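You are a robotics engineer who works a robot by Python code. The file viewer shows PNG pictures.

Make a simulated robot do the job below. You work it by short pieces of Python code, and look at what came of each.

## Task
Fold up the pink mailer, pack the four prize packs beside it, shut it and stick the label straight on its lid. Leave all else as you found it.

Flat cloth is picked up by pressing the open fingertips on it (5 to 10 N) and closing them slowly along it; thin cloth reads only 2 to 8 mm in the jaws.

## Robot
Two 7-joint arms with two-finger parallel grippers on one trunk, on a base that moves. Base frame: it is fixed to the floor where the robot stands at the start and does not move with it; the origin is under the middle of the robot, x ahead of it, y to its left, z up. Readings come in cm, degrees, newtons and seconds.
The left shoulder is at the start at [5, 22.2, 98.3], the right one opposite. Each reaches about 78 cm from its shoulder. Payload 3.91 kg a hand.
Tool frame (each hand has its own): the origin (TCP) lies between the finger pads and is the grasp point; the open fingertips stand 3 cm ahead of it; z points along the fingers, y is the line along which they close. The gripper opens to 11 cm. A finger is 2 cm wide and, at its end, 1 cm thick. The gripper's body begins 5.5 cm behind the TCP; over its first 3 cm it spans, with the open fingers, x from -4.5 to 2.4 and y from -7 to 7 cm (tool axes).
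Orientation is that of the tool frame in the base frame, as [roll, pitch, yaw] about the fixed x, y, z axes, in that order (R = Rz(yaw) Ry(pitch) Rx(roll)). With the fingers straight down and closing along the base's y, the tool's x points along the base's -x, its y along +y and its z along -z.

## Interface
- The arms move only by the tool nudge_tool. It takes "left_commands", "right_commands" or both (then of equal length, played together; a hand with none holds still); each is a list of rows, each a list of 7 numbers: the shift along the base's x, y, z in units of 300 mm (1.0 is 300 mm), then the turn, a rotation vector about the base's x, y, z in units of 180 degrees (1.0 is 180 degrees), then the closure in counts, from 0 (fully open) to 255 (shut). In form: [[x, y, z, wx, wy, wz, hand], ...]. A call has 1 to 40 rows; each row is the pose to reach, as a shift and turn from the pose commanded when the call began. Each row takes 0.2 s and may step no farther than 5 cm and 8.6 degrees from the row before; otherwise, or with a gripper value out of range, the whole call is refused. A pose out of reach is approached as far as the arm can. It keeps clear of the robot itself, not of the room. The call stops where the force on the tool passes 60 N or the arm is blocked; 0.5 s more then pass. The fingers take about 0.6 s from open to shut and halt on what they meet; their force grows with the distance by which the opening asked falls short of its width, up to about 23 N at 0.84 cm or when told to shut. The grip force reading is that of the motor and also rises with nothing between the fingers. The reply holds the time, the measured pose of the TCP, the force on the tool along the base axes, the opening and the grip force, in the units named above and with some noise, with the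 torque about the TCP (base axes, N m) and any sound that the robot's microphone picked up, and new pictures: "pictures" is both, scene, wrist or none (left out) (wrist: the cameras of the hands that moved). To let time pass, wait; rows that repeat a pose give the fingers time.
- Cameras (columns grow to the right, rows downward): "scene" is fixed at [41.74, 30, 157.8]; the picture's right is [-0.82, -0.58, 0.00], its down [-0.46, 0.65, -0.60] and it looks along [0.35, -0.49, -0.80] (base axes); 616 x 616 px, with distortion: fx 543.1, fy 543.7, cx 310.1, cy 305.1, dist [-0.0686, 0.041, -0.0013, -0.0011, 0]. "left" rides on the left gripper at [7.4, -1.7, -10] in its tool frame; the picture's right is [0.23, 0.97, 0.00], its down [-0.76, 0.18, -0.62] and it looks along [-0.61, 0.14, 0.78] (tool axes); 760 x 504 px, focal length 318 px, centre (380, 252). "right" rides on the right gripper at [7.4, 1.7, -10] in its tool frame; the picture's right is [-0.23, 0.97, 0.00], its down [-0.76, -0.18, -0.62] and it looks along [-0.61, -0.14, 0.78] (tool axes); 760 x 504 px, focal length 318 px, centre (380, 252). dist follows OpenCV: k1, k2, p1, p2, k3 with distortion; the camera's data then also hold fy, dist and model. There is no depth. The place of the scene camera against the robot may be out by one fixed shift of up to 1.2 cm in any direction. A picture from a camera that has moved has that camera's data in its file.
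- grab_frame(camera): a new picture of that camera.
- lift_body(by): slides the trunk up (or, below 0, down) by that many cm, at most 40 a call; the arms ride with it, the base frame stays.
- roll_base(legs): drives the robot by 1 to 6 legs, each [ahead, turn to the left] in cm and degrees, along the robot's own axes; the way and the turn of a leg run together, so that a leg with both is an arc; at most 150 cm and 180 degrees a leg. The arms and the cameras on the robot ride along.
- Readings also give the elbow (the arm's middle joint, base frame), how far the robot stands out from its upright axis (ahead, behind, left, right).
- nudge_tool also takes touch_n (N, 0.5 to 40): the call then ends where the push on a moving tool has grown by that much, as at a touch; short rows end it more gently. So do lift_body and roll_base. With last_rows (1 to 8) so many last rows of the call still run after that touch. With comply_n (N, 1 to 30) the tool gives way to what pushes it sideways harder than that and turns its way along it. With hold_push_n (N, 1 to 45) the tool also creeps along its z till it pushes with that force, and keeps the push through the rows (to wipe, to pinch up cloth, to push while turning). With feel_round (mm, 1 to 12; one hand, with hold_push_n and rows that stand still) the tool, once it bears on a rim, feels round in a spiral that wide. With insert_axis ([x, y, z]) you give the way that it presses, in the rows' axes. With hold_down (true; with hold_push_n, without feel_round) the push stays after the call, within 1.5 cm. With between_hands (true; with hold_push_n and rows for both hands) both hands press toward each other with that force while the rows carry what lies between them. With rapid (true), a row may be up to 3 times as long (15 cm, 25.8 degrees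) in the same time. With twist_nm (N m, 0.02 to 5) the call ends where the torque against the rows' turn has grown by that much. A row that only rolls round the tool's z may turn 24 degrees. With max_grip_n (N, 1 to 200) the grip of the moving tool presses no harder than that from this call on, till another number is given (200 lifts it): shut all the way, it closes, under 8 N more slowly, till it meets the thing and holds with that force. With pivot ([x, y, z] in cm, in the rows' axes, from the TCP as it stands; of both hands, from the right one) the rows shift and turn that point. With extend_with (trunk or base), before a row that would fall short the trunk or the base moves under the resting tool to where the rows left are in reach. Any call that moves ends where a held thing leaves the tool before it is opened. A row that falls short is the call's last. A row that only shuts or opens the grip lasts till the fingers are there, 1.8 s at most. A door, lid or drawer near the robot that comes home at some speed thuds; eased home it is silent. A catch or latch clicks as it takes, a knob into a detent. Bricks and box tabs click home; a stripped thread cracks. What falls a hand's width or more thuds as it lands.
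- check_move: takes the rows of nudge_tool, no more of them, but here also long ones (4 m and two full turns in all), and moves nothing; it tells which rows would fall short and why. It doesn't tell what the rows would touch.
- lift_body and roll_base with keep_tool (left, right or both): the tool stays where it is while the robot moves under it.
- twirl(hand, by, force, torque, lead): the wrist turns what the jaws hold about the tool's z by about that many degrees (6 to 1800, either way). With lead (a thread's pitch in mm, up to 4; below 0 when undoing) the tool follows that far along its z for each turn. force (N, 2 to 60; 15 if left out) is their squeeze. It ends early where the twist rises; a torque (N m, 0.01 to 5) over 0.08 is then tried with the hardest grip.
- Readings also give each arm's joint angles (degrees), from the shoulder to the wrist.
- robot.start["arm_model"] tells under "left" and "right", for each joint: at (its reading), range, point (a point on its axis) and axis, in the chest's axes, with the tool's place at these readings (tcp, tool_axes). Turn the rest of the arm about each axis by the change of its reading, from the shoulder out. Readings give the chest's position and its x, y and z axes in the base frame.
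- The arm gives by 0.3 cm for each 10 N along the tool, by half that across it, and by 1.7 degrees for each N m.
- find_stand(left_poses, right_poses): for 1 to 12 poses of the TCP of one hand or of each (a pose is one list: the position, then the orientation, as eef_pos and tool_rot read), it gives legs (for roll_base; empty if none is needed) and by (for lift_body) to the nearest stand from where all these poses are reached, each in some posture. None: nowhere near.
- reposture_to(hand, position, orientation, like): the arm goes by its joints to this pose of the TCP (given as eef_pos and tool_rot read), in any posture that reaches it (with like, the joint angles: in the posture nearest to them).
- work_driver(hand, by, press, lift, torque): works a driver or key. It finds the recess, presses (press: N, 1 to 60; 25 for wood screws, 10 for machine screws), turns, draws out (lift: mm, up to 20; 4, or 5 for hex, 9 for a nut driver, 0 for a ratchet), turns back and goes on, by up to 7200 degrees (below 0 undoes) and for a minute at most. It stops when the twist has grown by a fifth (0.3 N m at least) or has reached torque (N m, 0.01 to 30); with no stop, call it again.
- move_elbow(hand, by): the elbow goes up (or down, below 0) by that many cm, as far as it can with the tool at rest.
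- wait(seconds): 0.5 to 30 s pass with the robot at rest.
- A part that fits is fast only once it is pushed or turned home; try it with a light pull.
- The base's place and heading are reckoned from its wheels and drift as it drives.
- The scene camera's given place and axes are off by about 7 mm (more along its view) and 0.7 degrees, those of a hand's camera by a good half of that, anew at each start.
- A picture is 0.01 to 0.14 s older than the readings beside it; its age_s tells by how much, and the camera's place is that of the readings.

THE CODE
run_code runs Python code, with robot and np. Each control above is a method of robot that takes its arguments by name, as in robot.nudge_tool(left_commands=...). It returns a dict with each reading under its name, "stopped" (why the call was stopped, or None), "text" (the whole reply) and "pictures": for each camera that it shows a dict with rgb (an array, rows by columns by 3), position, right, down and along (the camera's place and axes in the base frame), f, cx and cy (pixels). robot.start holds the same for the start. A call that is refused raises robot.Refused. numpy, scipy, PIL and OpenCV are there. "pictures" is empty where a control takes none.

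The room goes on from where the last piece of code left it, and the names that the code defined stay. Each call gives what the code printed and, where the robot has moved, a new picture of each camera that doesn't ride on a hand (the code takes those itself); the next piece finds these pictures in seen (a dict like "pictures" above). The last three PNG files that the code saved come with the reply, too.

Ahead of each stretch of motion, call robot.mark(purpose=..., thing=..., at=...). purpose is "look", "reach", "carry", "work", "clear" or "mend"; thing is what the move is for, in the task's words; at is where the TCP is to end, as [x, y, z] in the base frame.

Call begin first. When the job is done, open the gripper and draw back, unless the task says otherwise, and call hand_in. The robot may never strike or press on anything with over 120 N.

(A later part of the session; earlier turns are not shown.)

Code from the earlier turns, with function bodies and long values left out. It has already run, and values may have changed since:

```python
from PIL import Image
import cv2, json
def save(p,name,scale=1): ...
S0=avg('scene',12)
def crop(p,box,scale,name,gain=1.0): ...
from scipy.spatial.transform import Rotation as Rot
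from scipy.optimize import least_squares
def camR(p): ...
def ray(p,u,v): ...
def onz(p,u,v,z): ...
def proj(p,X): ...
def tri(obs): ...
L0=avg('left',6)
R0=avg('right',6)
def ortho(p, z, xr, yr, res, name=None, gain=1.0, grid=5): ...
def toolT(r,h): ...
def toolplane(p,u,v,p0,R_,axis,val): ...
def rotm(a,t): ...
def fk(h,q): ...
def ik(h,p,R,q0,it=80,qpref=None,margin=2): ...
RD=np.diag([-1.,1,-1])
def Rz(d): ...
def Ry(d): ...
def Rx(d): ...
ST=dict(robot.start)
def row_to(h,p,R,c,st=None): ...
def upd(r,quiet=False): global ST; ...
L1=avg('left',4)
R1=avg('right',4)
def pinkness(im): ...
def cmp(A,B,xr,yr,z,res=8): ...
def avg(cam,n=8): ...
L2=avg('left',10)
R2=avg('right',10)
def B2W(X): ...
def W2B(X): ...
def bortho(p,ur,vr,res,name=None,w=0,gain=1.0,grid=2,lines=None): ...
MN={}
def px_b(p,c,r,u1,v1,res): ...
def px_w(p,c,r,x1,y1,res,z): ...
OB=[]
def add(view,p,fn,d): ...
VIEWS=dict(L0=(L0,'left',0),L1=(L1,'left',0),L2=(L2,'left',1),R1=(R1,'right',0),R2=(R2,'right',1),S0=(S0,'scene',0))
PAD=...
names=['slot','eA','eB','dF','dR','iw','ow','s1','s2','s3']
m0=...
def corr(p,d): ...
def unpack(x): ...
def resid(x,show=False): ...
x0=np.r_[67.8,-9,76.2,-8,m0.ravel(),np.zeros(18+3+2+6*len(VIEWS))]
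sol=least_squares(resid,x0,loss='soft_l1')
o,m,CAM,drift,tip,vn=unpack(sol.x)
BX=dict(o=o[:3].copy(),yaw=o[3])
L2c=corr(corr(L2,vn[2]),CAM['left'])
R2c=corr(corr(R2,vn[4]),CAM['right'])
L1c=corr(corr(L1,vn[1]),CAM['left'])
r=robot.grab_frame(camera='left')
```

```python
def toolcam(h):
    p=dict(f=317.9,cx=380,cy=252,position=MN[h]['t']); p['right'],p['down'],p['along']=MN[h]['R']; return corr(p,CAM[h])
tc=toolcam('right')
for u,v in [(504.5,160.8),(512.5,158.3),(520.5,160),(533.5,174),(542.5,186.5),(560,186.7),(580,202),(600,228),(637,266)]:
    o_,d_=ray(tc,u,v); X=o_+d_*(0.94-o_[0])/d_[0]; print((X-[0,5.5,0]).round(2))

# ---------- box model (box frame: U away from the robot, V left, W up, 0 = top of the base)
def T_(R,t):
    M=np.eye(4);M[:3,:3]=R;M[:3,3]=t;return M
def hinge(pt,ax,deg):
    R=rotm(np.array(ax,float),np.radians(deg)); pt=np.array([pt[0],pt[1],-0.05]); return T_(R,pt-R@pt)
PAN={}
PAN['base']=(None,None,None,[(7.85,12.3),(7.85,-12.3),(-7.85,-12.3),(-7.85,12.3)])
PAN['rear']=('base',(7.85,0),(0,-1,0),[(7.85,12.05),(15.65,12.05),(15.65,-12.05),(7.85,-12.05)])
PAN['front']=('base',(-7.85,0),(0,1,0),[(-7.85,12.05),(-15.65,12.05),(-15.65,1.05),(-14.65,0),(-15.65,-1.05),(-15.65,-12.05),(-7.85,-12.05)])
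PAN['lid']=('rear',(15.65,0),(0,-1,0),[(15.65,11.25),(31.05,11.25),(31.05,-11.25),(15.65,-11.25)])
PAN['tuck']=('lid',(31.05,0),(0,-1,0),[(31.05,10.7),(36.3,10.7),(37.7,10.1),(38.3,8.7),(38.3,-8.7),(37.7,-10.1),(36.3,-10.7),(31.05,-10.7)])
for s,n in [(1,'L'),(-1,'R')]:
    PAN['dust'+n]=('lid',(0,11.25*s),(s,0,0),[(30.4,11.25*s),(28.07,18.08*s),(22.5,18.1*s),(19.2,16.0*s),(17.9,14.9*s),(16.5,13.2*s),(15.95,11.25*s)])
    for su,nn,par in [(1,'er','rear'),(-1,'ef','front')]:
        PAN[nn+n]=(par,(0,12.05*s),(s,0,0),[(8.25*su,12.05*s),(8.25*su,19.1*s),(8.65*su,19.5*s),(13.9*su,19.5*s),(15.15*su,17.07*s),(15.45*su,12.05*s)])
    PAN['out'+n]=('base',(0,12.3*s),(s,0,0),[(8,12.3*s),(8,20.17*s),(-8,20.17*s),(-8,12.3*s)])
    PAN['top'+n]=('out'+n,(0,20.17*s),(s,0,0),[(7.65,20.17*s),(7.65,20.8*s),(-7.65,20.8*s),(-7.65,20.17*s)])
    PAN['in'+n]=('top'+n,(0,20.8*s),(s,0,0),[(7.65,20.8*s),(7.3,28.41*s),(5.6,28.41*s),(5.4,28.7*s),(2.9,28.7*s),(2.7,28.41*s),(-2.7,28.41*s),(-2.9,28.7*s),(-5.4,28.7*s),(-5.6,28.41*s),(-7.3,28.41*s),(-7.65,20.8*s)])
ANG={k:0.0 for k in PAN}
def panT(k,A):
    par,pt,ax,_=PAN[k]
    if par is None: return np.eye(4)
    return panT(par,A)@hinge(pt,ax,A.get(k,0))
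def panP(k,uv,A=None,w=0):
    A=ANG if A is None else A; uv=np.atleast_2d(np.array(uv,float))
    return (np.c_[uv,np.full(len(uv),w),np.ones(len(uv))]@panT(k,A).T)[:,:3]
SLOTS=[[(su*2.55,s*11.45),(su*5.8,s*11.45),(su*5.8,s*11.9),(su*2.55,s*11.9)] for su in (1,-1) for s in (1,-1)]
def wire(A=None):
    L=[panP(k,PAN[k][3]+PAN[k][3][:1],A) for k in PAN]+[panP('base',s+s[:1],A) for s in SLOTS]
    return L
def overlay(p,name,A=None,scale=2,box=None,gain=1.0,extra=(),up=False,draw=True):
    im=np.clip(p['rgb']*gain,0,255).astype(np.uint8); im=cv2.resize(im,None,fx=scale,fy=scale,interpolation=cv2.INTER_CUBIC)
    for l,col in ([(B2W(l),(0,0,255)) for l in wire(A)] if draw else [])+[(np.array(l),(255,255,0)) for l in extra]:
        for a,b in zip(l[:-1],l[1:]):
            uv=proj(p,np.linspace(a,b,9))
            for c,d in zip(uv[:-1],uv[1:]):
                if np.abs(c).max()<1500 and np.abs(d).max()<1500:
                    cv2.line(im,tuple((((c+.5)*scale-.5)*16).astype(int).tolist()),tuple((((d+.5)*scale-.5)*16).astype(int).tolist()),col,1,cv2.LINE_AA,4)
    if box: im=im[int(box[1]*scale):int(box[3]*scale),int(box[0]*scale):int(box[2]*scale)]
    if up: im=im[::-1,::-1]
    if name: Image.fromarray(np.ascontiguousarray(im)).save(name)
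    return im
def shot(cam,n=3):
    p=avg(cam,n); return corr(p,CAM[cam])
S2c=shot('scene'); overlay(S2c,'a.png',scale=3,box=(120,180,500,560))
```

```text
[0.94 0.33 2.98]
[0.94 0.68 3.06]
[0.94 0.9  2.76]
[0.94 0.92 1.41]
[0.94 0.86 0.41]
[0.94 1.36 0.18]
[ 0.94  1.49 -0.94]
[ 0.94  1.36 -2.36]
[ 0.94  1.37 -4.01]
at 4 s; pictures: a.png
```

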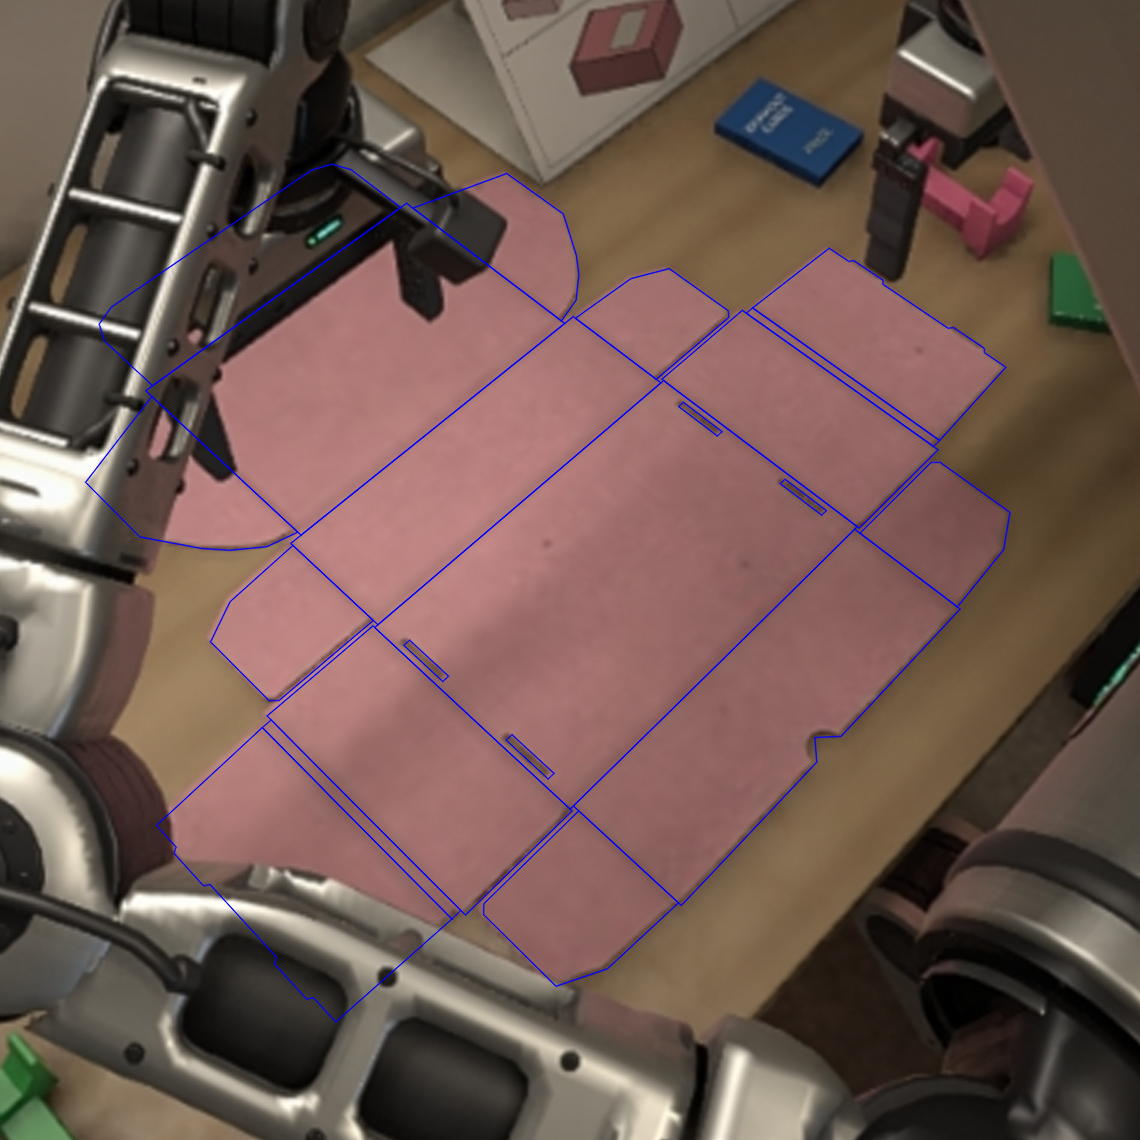

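```python
from scipy.interpolate import PchipInterpolator, CubicSpline
from scipy.spatial.transform import RotationSpline, Slerp
CMD={'left':[np.array([75.63,3.22,104.75]),Rz(-7.9)@RD,11.0],'right':[np.array([59.87,-28.58,98.12]),Rz(-7.85)@RD,11.0]}
NEST={'left':3,'right':3}
def cnt(w): return float(np.clip(255*(1-w/11.0),0,255))
def RB(R): return Rz(BX['yaw'])@R
def bp(pos,R,w,at=(0,0,0)):
    "pose in world, with tool point 'at' on box-frame point pos, box-frame orientation R"
    return (B2W(np.array(pos,float)-R@np.array(at,float)),RB(R),w)
def rang(A,B): return np.degrees(Rot.from_matrix(A@B.T).magnitude())
def path(h,wps,v=4.0,w=7.5,n=None,start=None,ease=True):
    W=[tuple(start or CMD[h])]+list(wps)
    d=[max(np.linalg.norm(b[0]-a[0])/v,rang(a[1],b[1])/w,abs(a[2]-b[2])/6,0.05) for a,b in zip(W[:-1],W[1:])]
    s=np.r_[0,np.cumsum(d)]
    P_=PchipInterpolator(s,np.array([q[0] for q in W])); G=PchipInterpolator(s,[q[2] for q in W]); Sl=Slerp(s,Rot.from_matrix(np.array([q[1] for q in W])))
    n=n or int(np.ceil(s[-1]+(1.5 if ease else 0)))
    while True:
        if ease and n>=4:
            vel=np.ones(n); vel[0]=vel[-1]=0.45; vel[1]=vel[-2]=0.85
        else: vel=np.ones(n)
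        t=np.minimum(np.cumsum(vel)/vel.sum()*s[-1],s[-1])
        out=[(P_(x),Sl(x).as_matrix(),float(G(x))) for x in t]
        Q=[W[0]]+out
        if all(np.linalg.norm(a[0]-b[0])<4.9 and rang(a[1],b[1])<8.4 for a,b in zip(Q[:-1],Q[1:])): return out
        n+=1
def rows(h,poses):
    p0,R0,_=CMD[h]
    return [[float(x) for x in list((p-p0)/30)+list(Rot.from_matrix(R@R0.T).as_rotvec()/np.pi)+[cnt(w)]] for p,R,w in poses]
def mkargs(left,right):
    n=max(len(left or []),len(right or [])); a={}
    if left: left=list(left)+[left[-1]]*(n-len(left)); a['left_commands']=rows('left',left)
    if right: right=list(right)+[right[-1]]*(n-len(right)); a['right_commands']=rows('right',right)
    return a
def chk(left=None,right=None):
    t=robot.check_move(**mkargs(left,right))['text']; print('check:',t); return 'every row' in t
def meas(h,r=None):
    return toolT(r or ST,h)
def status(hs=('left','right')):
    for h in hs:
        p,R=meas(h); F=np.array(ST[h+'_wrist_force'])@Rz(BX['yaw']); Tq=np.array(ST[h+'_ft_torque'])@Rz(BX['yaw'])
        print(h,'B',W2B(p).round(2),'err',((p-CMD[h][0])@Rz(BX['yaw'])).round(2),np.degrees(Rot.from_matrix(R@CMD[h][1].T).as_rotvec()).round(1),'F',F.round(1),'T',Tq.round(2),'open',ST[h+'_opening'],ST[h+'_gripper_force'],'q',np.round(ST[h+'_joint angles']).astype(int).tolist())
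KNOWN=('left_','right_','t:','trunk travel','robot x','stands out','chest ')
def report(r):
    upd(r,True)
    print('t',r.get('t'),'stopped:',r['stopped'],'| chest',r.get('chest position'),'|',[l for l in r['text'].split('\n') if not l.startswith(KNOWN)])
def unload(h):
    p,R=meas(h); F=np.array(ST[h+'_wrist_force']); f=R.T@F
    if np.linalg.norm(F)<1.2: f=f*0
    return p-R@(f*[0.015,0.015,0.03])
def go(left=None,right=None,**kw):
    r=robot.nudge_tool(**mkargs(left,right),**kw); report(r)
    for h,ps in (('left',left),('right',right)):
        if not ps: continue
        free=(not r['stopped']) and not any(k in kw for k in ('hold_push_n','comply_n'))
        if free:
            CMD[h]=[np.array(ps[-1][0]),ps[-1][1],ps[-1][2]]
            e=unload(h)-CMD[h][0]
            if np.linalg.norm(ST[h+'_wrist_force'])<2 and np.linalg.norm(e)<0.6:
                NEST[h]=min(NEST[h]+1,8); CMD[h][0]=CMD[h][0]+e/NEST[h]
            elif np.linalg.norm(e)>=0.6: print('!! off by',e.round(2))
        else:
            p=unload(h); R=meas(h)[1]
            k=int(np.argmin([np.linalg.norm(q[0]-p)+0.3*rang(q[1],R) for q in ps]))
            same=all(rang(q[1],CMD[h][1])<0.01 for q in ps)
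            CMD[h]=[p,(CMD[h][1] if same else (ps[-1][1] if not r['stopped'] and 'comply_n' not in kw else R)),ps[-1][2] if not r['stopped'] else ps[k][2]]; NEST[h]=1
    status(); return r
def both(lw,rw,**kw):
    a=path('left',lw,**kw); b=path('right',rw,**kw); n=max(len(a),len(b))
    for i in range(5):
        a=path('left',lw,n=n,**kw); b=path('right',rw,n=n,**kw)
        if len(a)==len(b): break
        n=max(len(a),len(b))
    return a,b
def mark(p,t,at): robot.mark(purpose=p,thing=t,at=[float(x) for x in np.round(at,1)])
def shift(pose,d,w=None): return (pose[0]+Rz(BX['yaw'])@np.array(d,float),pose[1],pose[2] if w is None else w)
Rhold=Ry(-33)@RD
hold=bp([-3.3,-3,0.8],Rhold,9,at=(0.94,0,3))
Rl=Rz(-71.2)@RD
lh=bp([29.1-3.5+0.8,15.3,6],Rl,11,at=(0,5.5,3))
a,b=both([lh],[shift(hold,[0,-2,5]),hold])
print(len(a),len(b)); chk(a,b)
chk([lh,shift(lh,[0,0,-6.2])],[hold,shift(hold,[-3.5,0,-0.8])])
```

```text
12 12
check: every row is in reach
check: every row is in reach
at 4 s; pictures: scene
```

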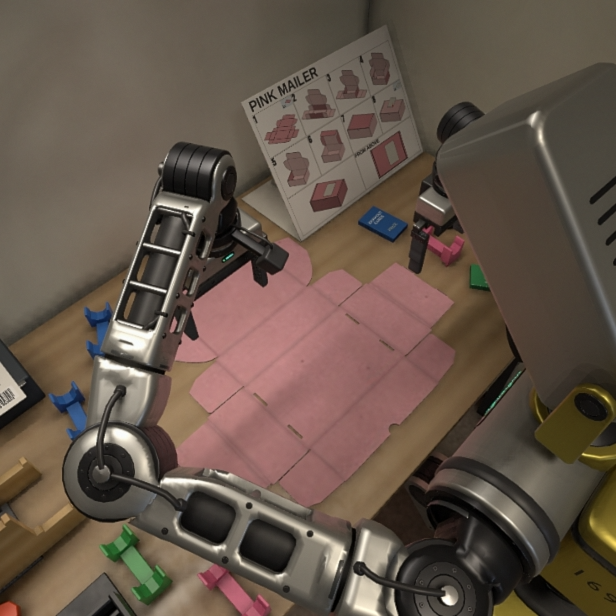

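```python
mark('reach','pink mailer',hold[0])
r=go(a,b)
L3=shot('left');R3=shot('right')
overlay(L3,'a.png');overlay(R3,'b.png');
```

```text
t 6.6 stopped: None | chest [29.44, -2.31, 106.27] | ["left joints allow a turn about the tool's z of: [130.0, -210.0]", "right joints allow a turn about the tool's z of: [270.0, -150.0]"]
left B [21.26 13.57  9.04] err [0.05 0.03 0.03] [-0.1  0.2 -0.2] F [-0.6 -0.5 -0.3] T [-0.02 -0.02 -0.02] open 11.01 0.1 q [86, 10, -85, 42, 85, -90, -40]
right B [-4.1  -2.83  3.84] err [0.03 0.13 0.01] [-0.1  0.2 -0. ] F [-0.7 -0.4  0.7] T [ 0.01 -0.01 -0.01] open 9.14 0.1 q [74, 22, -100, 129, -143, 98, -72]
at 7 s; pictures: scene, a.png, b.png
```

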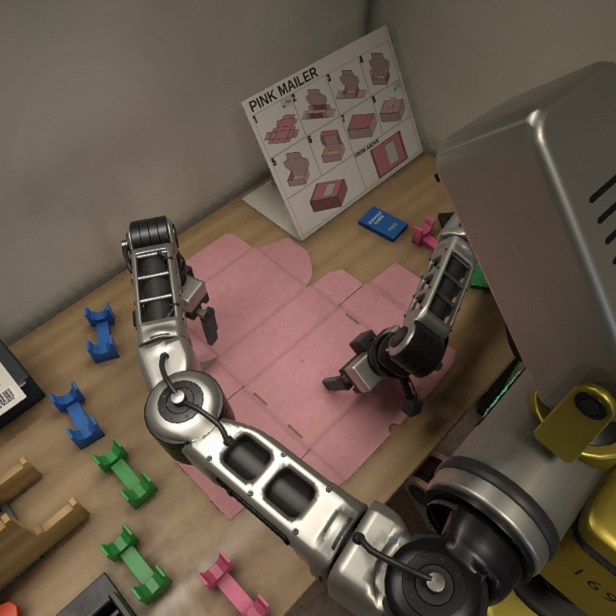

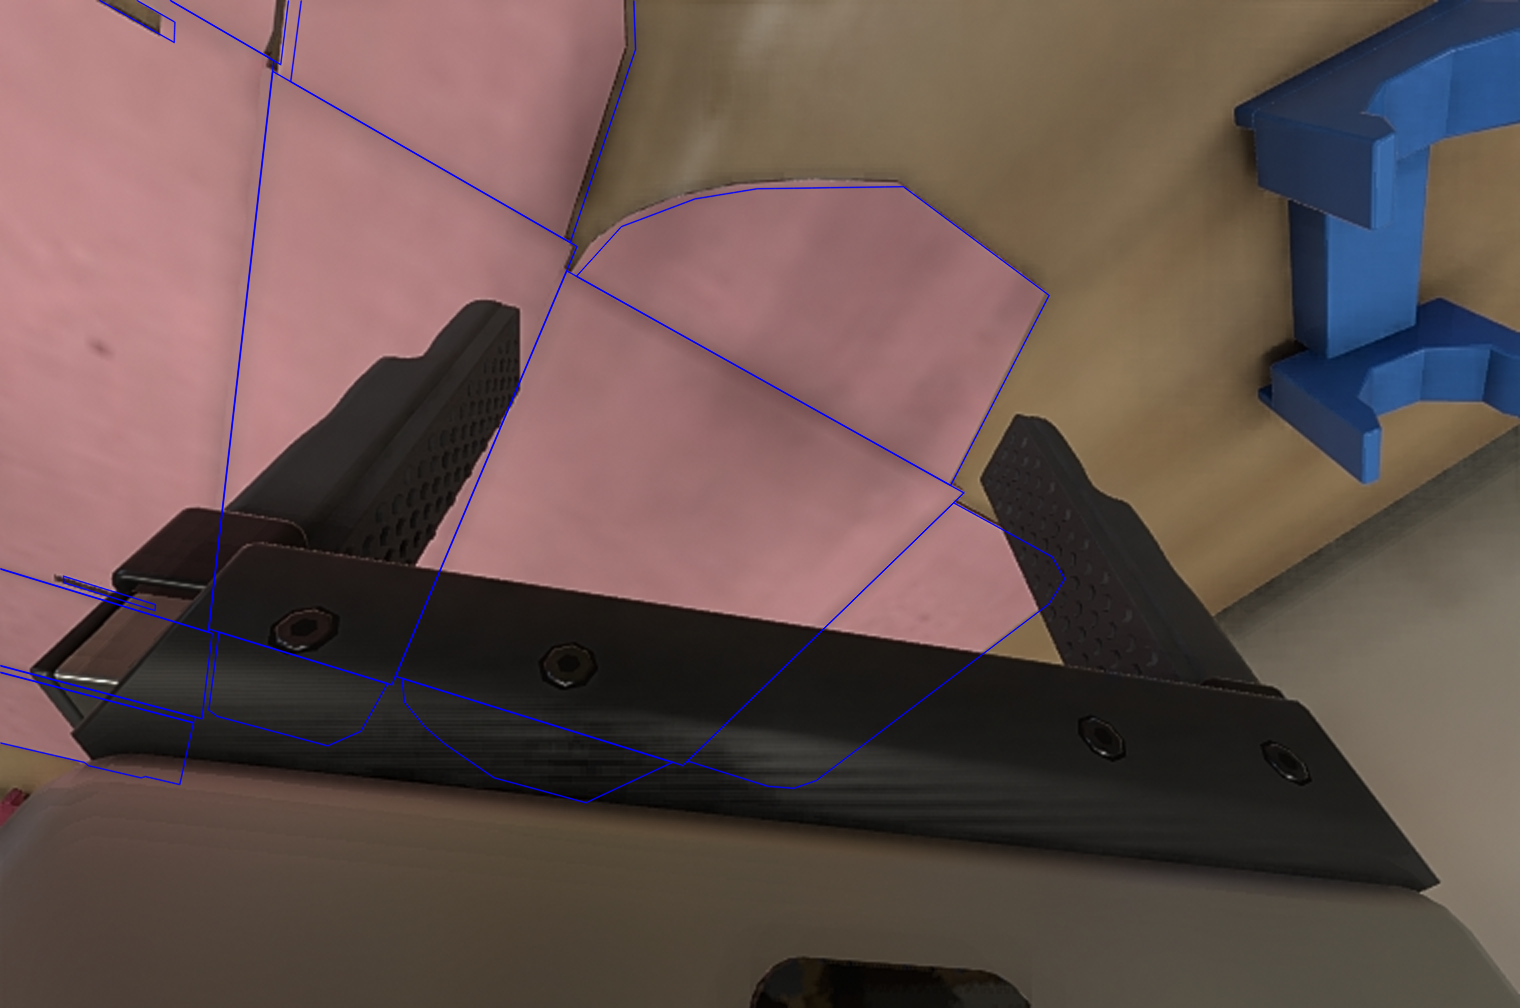

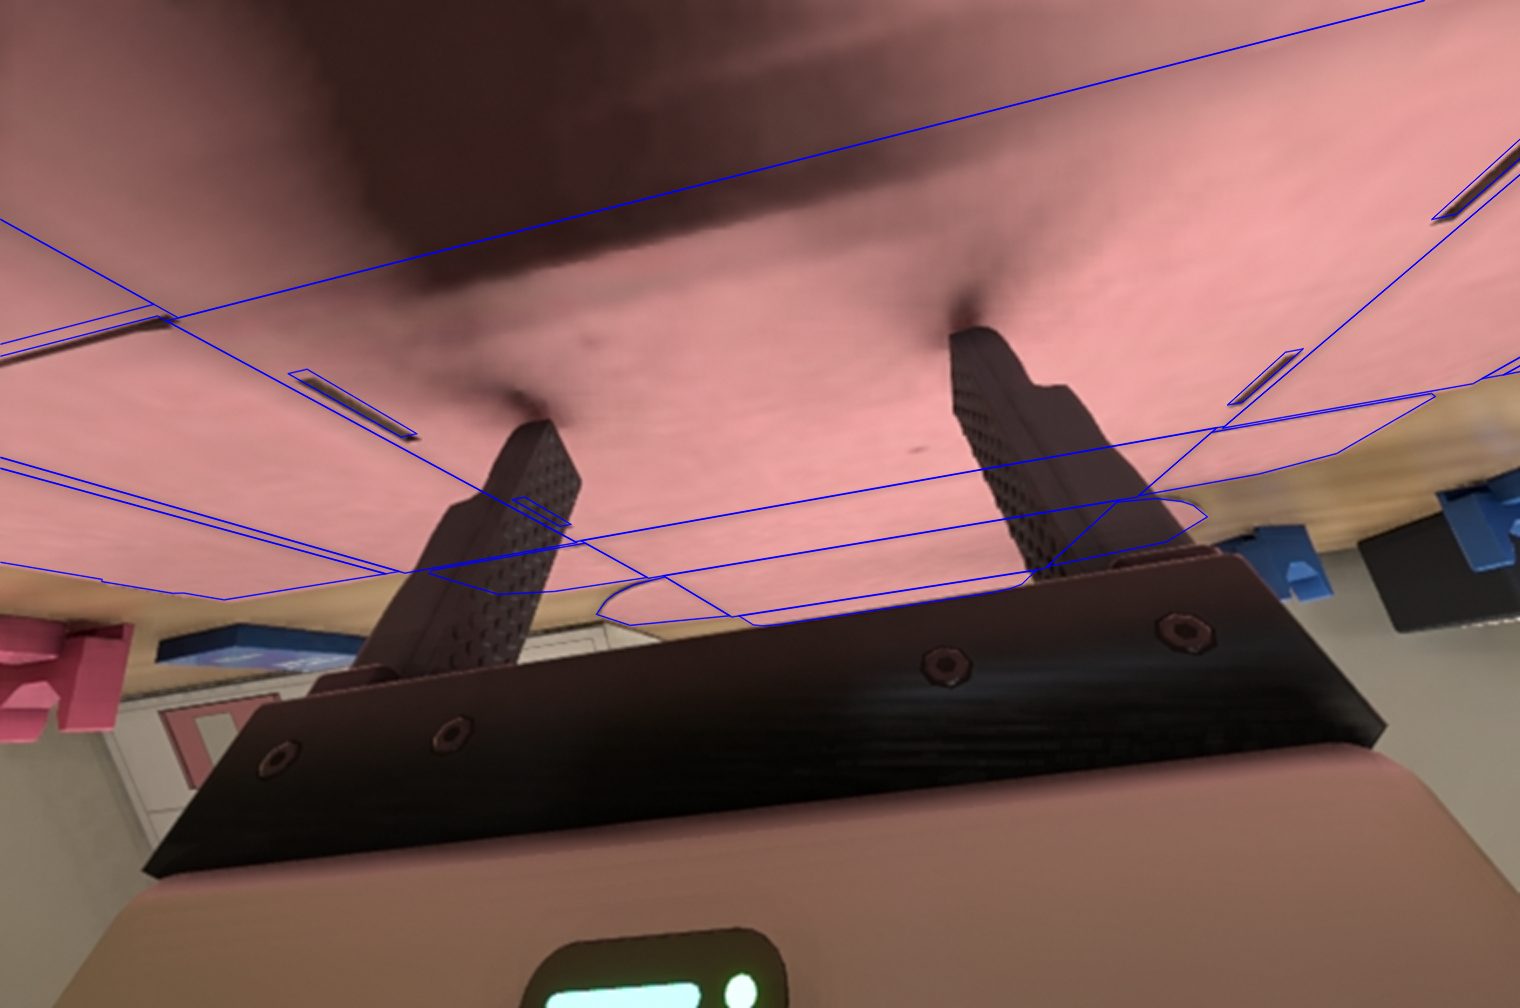

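```python
def line(h,d,n,w=None):
    c=tuple(CMD[h]); return [shift(c,np.array(d,float)*(i+1)/n,w) for i in range(n)]
def tipB(h,at):
    p,R=meas(h); return W2B(p+R@np.array(at,float))
mark('work','pink mailer',shift(hold,[-3.5,0,-0.8])[0])
r=go(right=line('right',[0,0,-1.4],9),touch_n=3)
print('tip',tipB('right',(0.94,0,3)).round(2))
```

```text
t 8.2 stopped: stopped in row 5 (right hand): the force on the tool changed by as much as was asked; the commanded pose now lies on the row's line, as far along as the tool got | chest [29.44, -2.32, 106.27] | ["right joints allow a turn about the tool's z of: [270.0, -150.0]", "stopped in row 5 (right hand): the force on the tool changed by as much as was asked; the commanded pose now lies on the row's line, as far along as the tool got"]
left B [21.26 13.6   9.06] err [0.05 0.06 0.05] [-0.1  0.1 -0.1] F [-0.5  0.5  0.9] T [-0.01 -0.01 -0.02] open 11.01 0.1 q [86, 10, -85, 42, 85, -90, -40]
right B [-4.09 -2.96  3.3 ] err [0. 0. 0.] [-0.  -0.1 -0.1] F [ 0.3  0.6 -0.4] T [-0.03  0.01 -0.01] open 9.14 0.0 q [73, 23, -101, 129, -144, 97, -72]
tip [-3.24 -2.96  0.27]
at 8 s; pictures: scene
```

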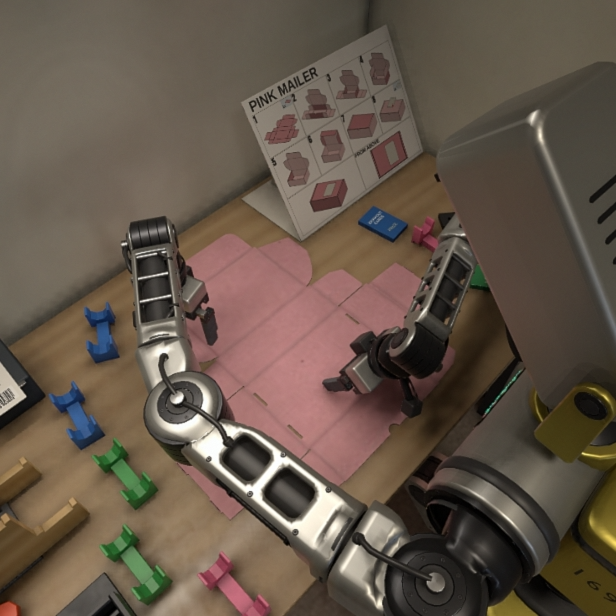

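```python
c=tuple(CMD['right'])
ps=[c,c]+path('right',[shift(c,[-3.5,0,0])],n=6)
r=go(right=ps+[ps[-1]]*2,hold_push_n=14,insert_axis=[0,0,-1],hold_down=True)
print('tip',tipB('right',(0.94,0,3)).round(2))
L4=shot('left');R4=shot('right')
BX0=dict(o=BX['o'].copy(),yaw=BX['yaw'])
BX['o']=B2W([-3.5,0,0.15])
overlay(L4,'a.png');overlay(R4,'b.png');
```

```text
t 10.5 stopped: None | chest [29.42, -2.31, 106.27] | ["right joints allow a turn about the tool's z of: [260.0, -150.0]"]
left B [21.24 13.59  9.07] err [0.03 0.05 0.06] [-0.1  0.1 -0.1] F [-0.3 -0.   0.3] T [-0.02 -0.02  0.  ] open 11.01 0.0 q [86, 10, -85, 42, 85, -90, -40]
right B [-7.31 -2.96  3.37] err [ 0.01 -0.02  0.31] [-0.2 -1.2 -0.3] F [ 5.5 -1.1 13.7] T [-0.11 -0.3   0.  ] open 9.11 0.1 q [72, 20, -103, 134, -147, 103, -66]
tip [-6.41 -2.96  0.36]
at 11 s; pictures: scene, a.png, b.png
```

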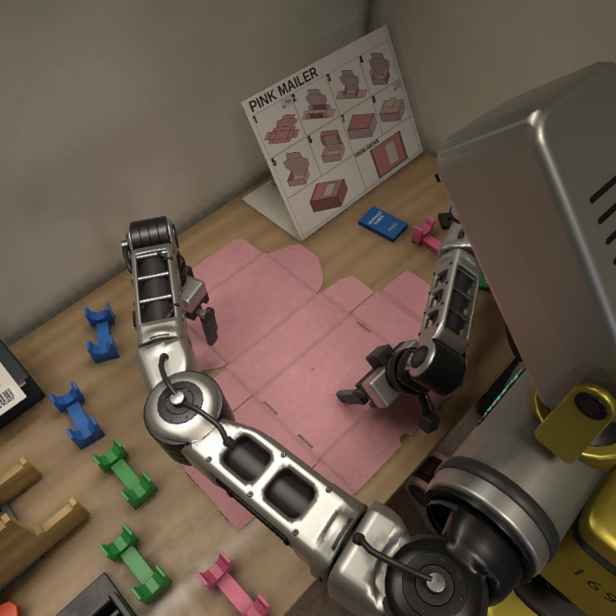

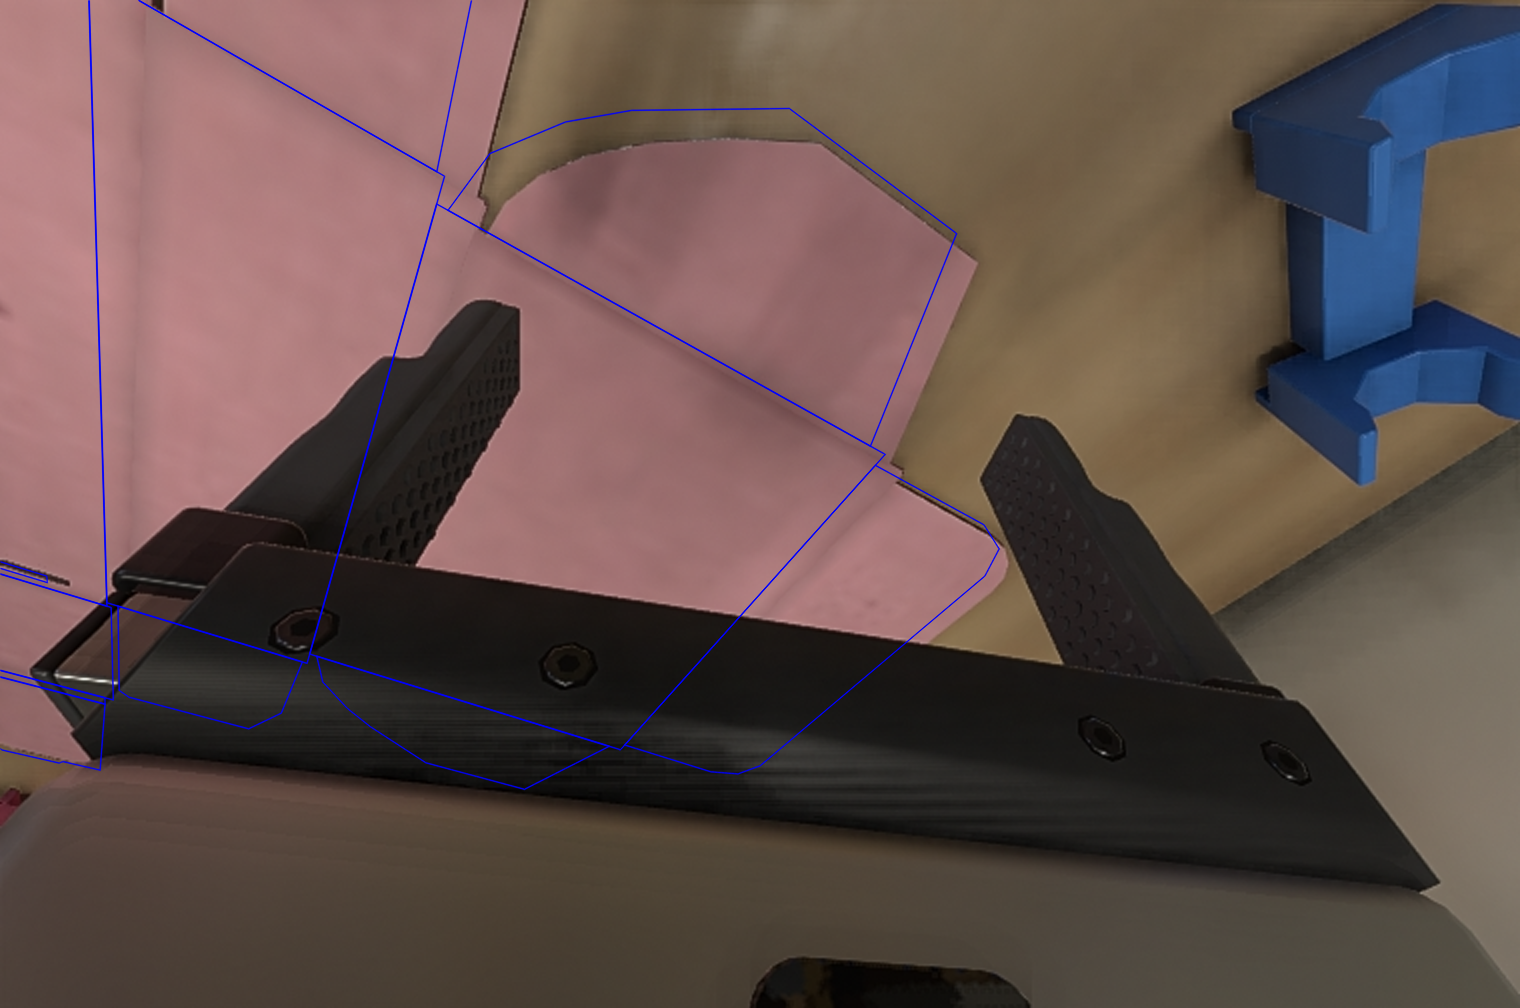

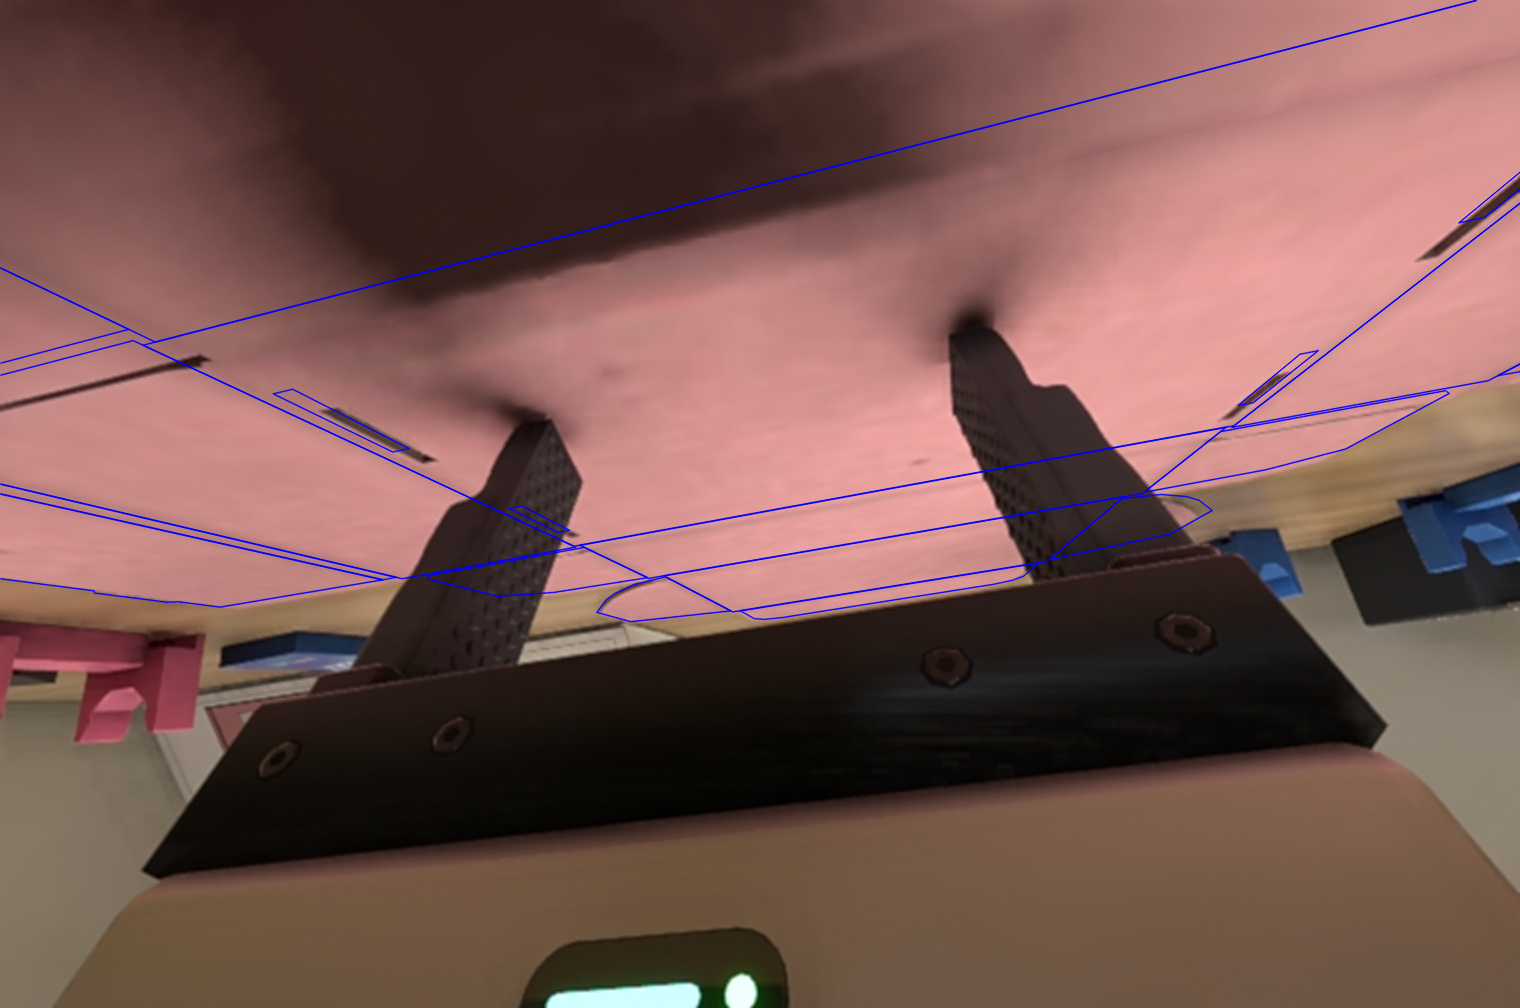

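```python
def fit(obs,free,prior=None,scale=2,apply=True):
    "obs: (picture, panel, (u,v), (px,py) in the enlarged picture)"
    o0=BX['o'].copy(); y0=BX['yaw']; A0=dict(ANG)
    def setp(x):
        d=dict(zip(free,x)); A=dict(A0)
        for k in free:
            if k in A: A[k]=A0[k]+d[k]
        return o0+Rz(y0)@np.array([d.get('u',0),d.get('v',0),d.get('w',0)]),y0+d.get('yaw',0),A
    def f(x):
        o,y,A=setp(x); res=[]
        for ob in obs:
            p,k,uv,px=ob[:4]; sc=ob[4] if len(ob)>4 else scale
            X=panP(k,uv,A)@Rz(y).T+o; res+=list(proj(p,X)[0]-((np.array(px)+.5)/sc-.5))
        for i,k in enumerate(free): res.append(x[i]/((prior or {}).get(k,30)))
        return np.array(res)
    s=least_squares(f,np.zeros(len(free)),loss='soft_l1',f_scale=1.5); o,y,A=setp(s.x)
    print('fit',{k:round(float(A[k] if k in A else v),2) for k,v in zip(free,s.x)},'res',s.fun[:2*len(obs)].round(1).tolist())
    if apply: BX['o']=o;BX['yaw']=y;ANG.update(A)
fit([(L4,'dustL',(28.07,18.08),(978,263)),(L4,'dustL',(22.5,18.1),(822,143)),(L4,'dustL',(30.4,11.25),(891,464)),(L4,'dustL',(15.95,11.25),(486,231)),(L4,'erL',(15.45,12.05),(479,197)),(R4,'base',(-8.0,-12.05),(208,358))],['u','v','yaw','w'],prior={'w':0.05})
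print(BX)
overlay(L4,'a.png');overlay(shot('scene'),'b.png',scale=3,box=(120,180,500,560));
```

```text
fit {'u': 0.96, 'v': 0.14, 'yaw': -0.7, 'w': -0.01} res [1.9, -0.4, 1.1, -0.5, -0.4, -0.0, 0.5, 1.5, -0.5, 0.1, -1.0, -0.3]
{'o': array([65.21345883, -8.33113215, 76.08033797]), 'yaw': np.float64(-8.910315850151276)}
at 11 s; pictures: a.png, b.png
```

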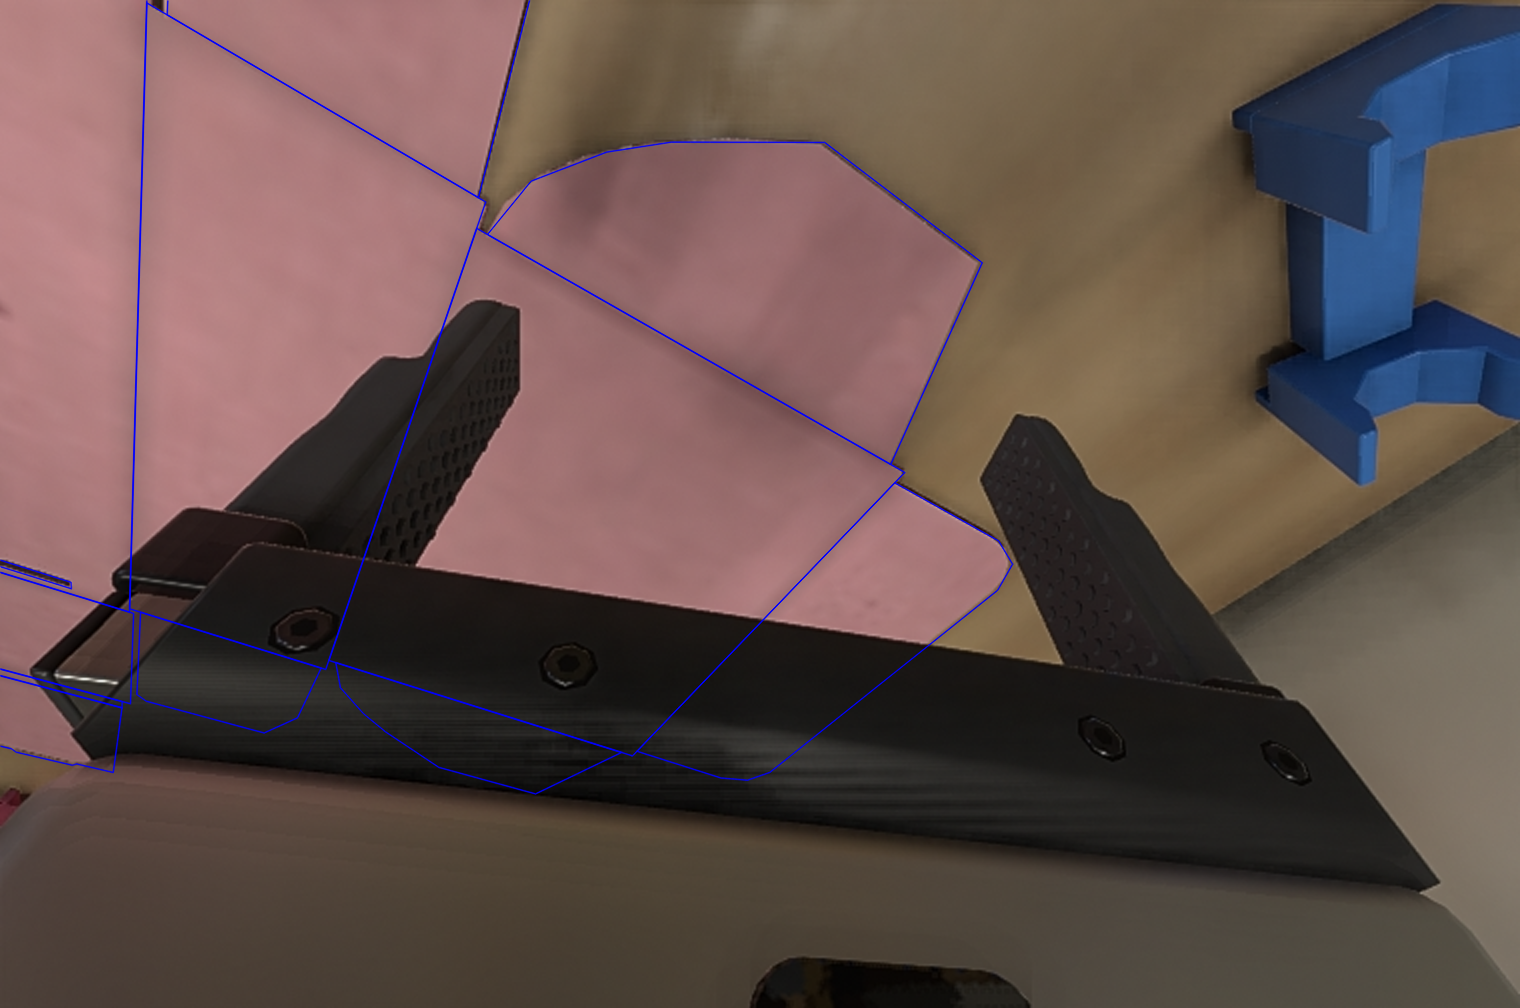

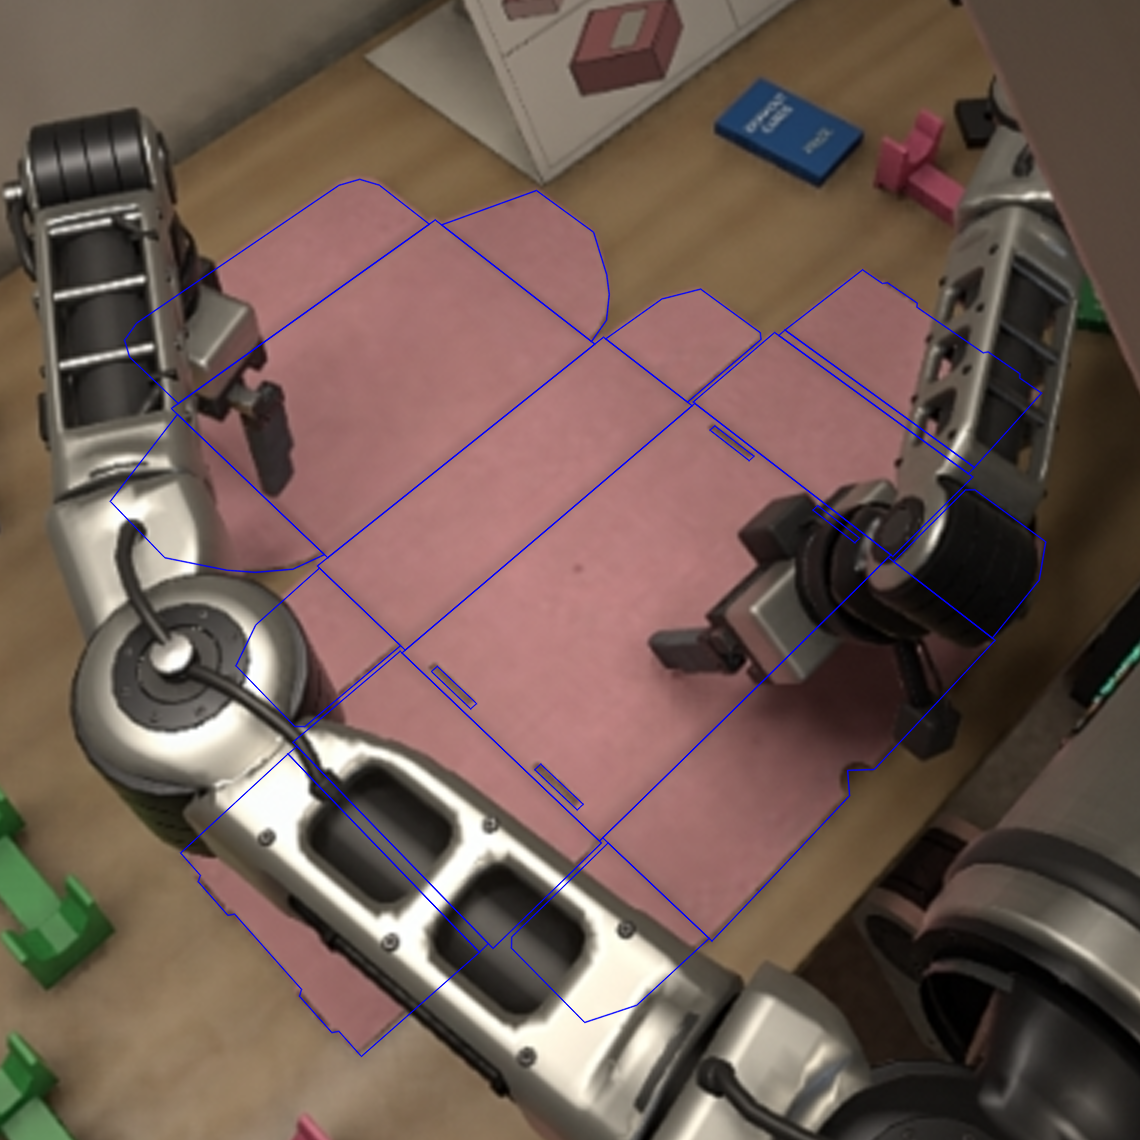

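```python
def Ra(ax,d): return rotm(np.array(ax,float)/np.linalg.norm(ax),np.radians(d))
def Rlift(psi,tilt,spin):
    # tool y = outward normal at angle psi; tilt lowers the outer finger; spin leans the hand to the camera side
    R=Rz(psi-90)@RD
    return R@Rx(tilt)@Ry(-spin)
Rt=Rlift(17.5,1.7,0); print(Rt.round(2), Rlift(17.5,1.7,25).round(2))
A_=(-0.94,5.5,3)
def arcpose(phi,r,V,psi,spin,w=11,tilt=1.7,dz=0):
    return bp([7.85+r*np.cos(np.radians(phi)),V,-0.12+dz+r*np.sin(np.radians(phi))],Rlift(psi,tilt,spin),w,at=(-0.94,w/2,3))
p1=bp([29.33+0.45,14.55,0.6],Rt,11,at=A_)
test=[p1,shift(p1,[0,0,-0.75])]+[arcpose(f,21.4,14.4,20-f/6,25) for f in (6,20,40,60,80,100,120)]
chk(test)
a=path('left',[p1],v=2.5); 
```

```text
[[-0.3   0.95 -0.03]
 [ 0.95  0.3  -0.01]
 [ 0.   -0.03 -1.  ]] [[-0.28  0.95  0.1 ]
 [ 0.86  0.3  -0.41]
 [-0.42 -0.03 -0.91]]
check: every row is in reach
at 11 s; pictures: scene
```

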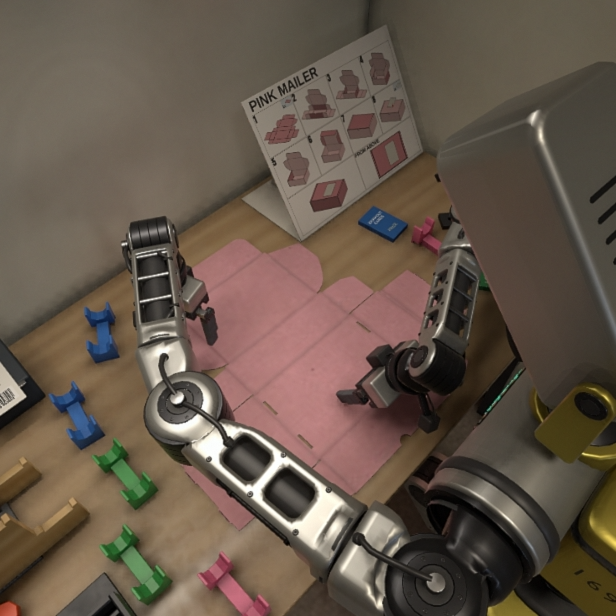

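```python
mark('reach','pink mailer lid',shift(p1,[0,0,-0.75])[0])
r=go(left=a)
r=go(left=line('left',[0,0,-1.2],10),touch_n=3)
print('A',tipB('left',A_).round(2),'inner',tipB('left',(0,-5.5,3)).round(2))
L5=shot('left',5); overlay(L5,'a.png'); overlay(L5,'b.png',scale=8,box=(440,150,580,290),draw=False,gain=1.4);
```

```text
t 11.7 stopped: None | chest [29.42, -2.31, 106.27] | ["left joints allow a turn about the tool's z of: [120.0, -220.0]"]
left B [24.16 14.1   3.63] err [-0.14  0.23 -0.11] [-0.2 -0.  -0.2] F [-0.5  0.  -0.1] T [0.   0.   0.01] open 11.01 0.0 q [81, 5, -85, 29, 83, -86, -49]
right B [-4.72 -3.15  3.22] err [ 0.02 -0.01  0.3 ] [-0.2 -1.1 -0.3] F [ 5.9 -1.9 13.5] T [-0.1  -0.29  0.01] open 9.11 0.0 q [72, 20, -103, 134, -147, 103, -66]
t 13.9 stopped: stopped in row 8 (left hand): the force on the tool changed by as much as was asked; the commanded pose now lies on the row's line, as far along as the tool got | chest [29.42, -2.31, 106.27] | ["left joints allow a turn about the tool's z of: [120.0, -220.0]", "stopped in row 8 (left hand): the force on the tool changed by as much as was asked; the commanded pose now lies on the row's line, as far along as the tool got"]
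left B [24.35 13.89  3.09] err [0. 0. 0.] [-0.2 -0.1 -0.2] F [-0.2 -0.  -0.4] T [-0.01  0.04  0.02] open 11.01 0.0 q [81, 4, -85, 28, 83, -85, -50]
right B [-4.73 -3.15  3.22] err [ 0.01 -0.02  0.3 ] [-0.2 -1.1 -0.4] F [ 4.9  0.2 13.3] T [-0.07 -0.25 -0.01] open 9.11 0.0 q [72, 20, -103, 134, -147, 103, -66]
A [29.8  14.59 -0.06] inner [19.02 12.22  0.24]
at 14 s; pictures: scene, a.png, b.png
```

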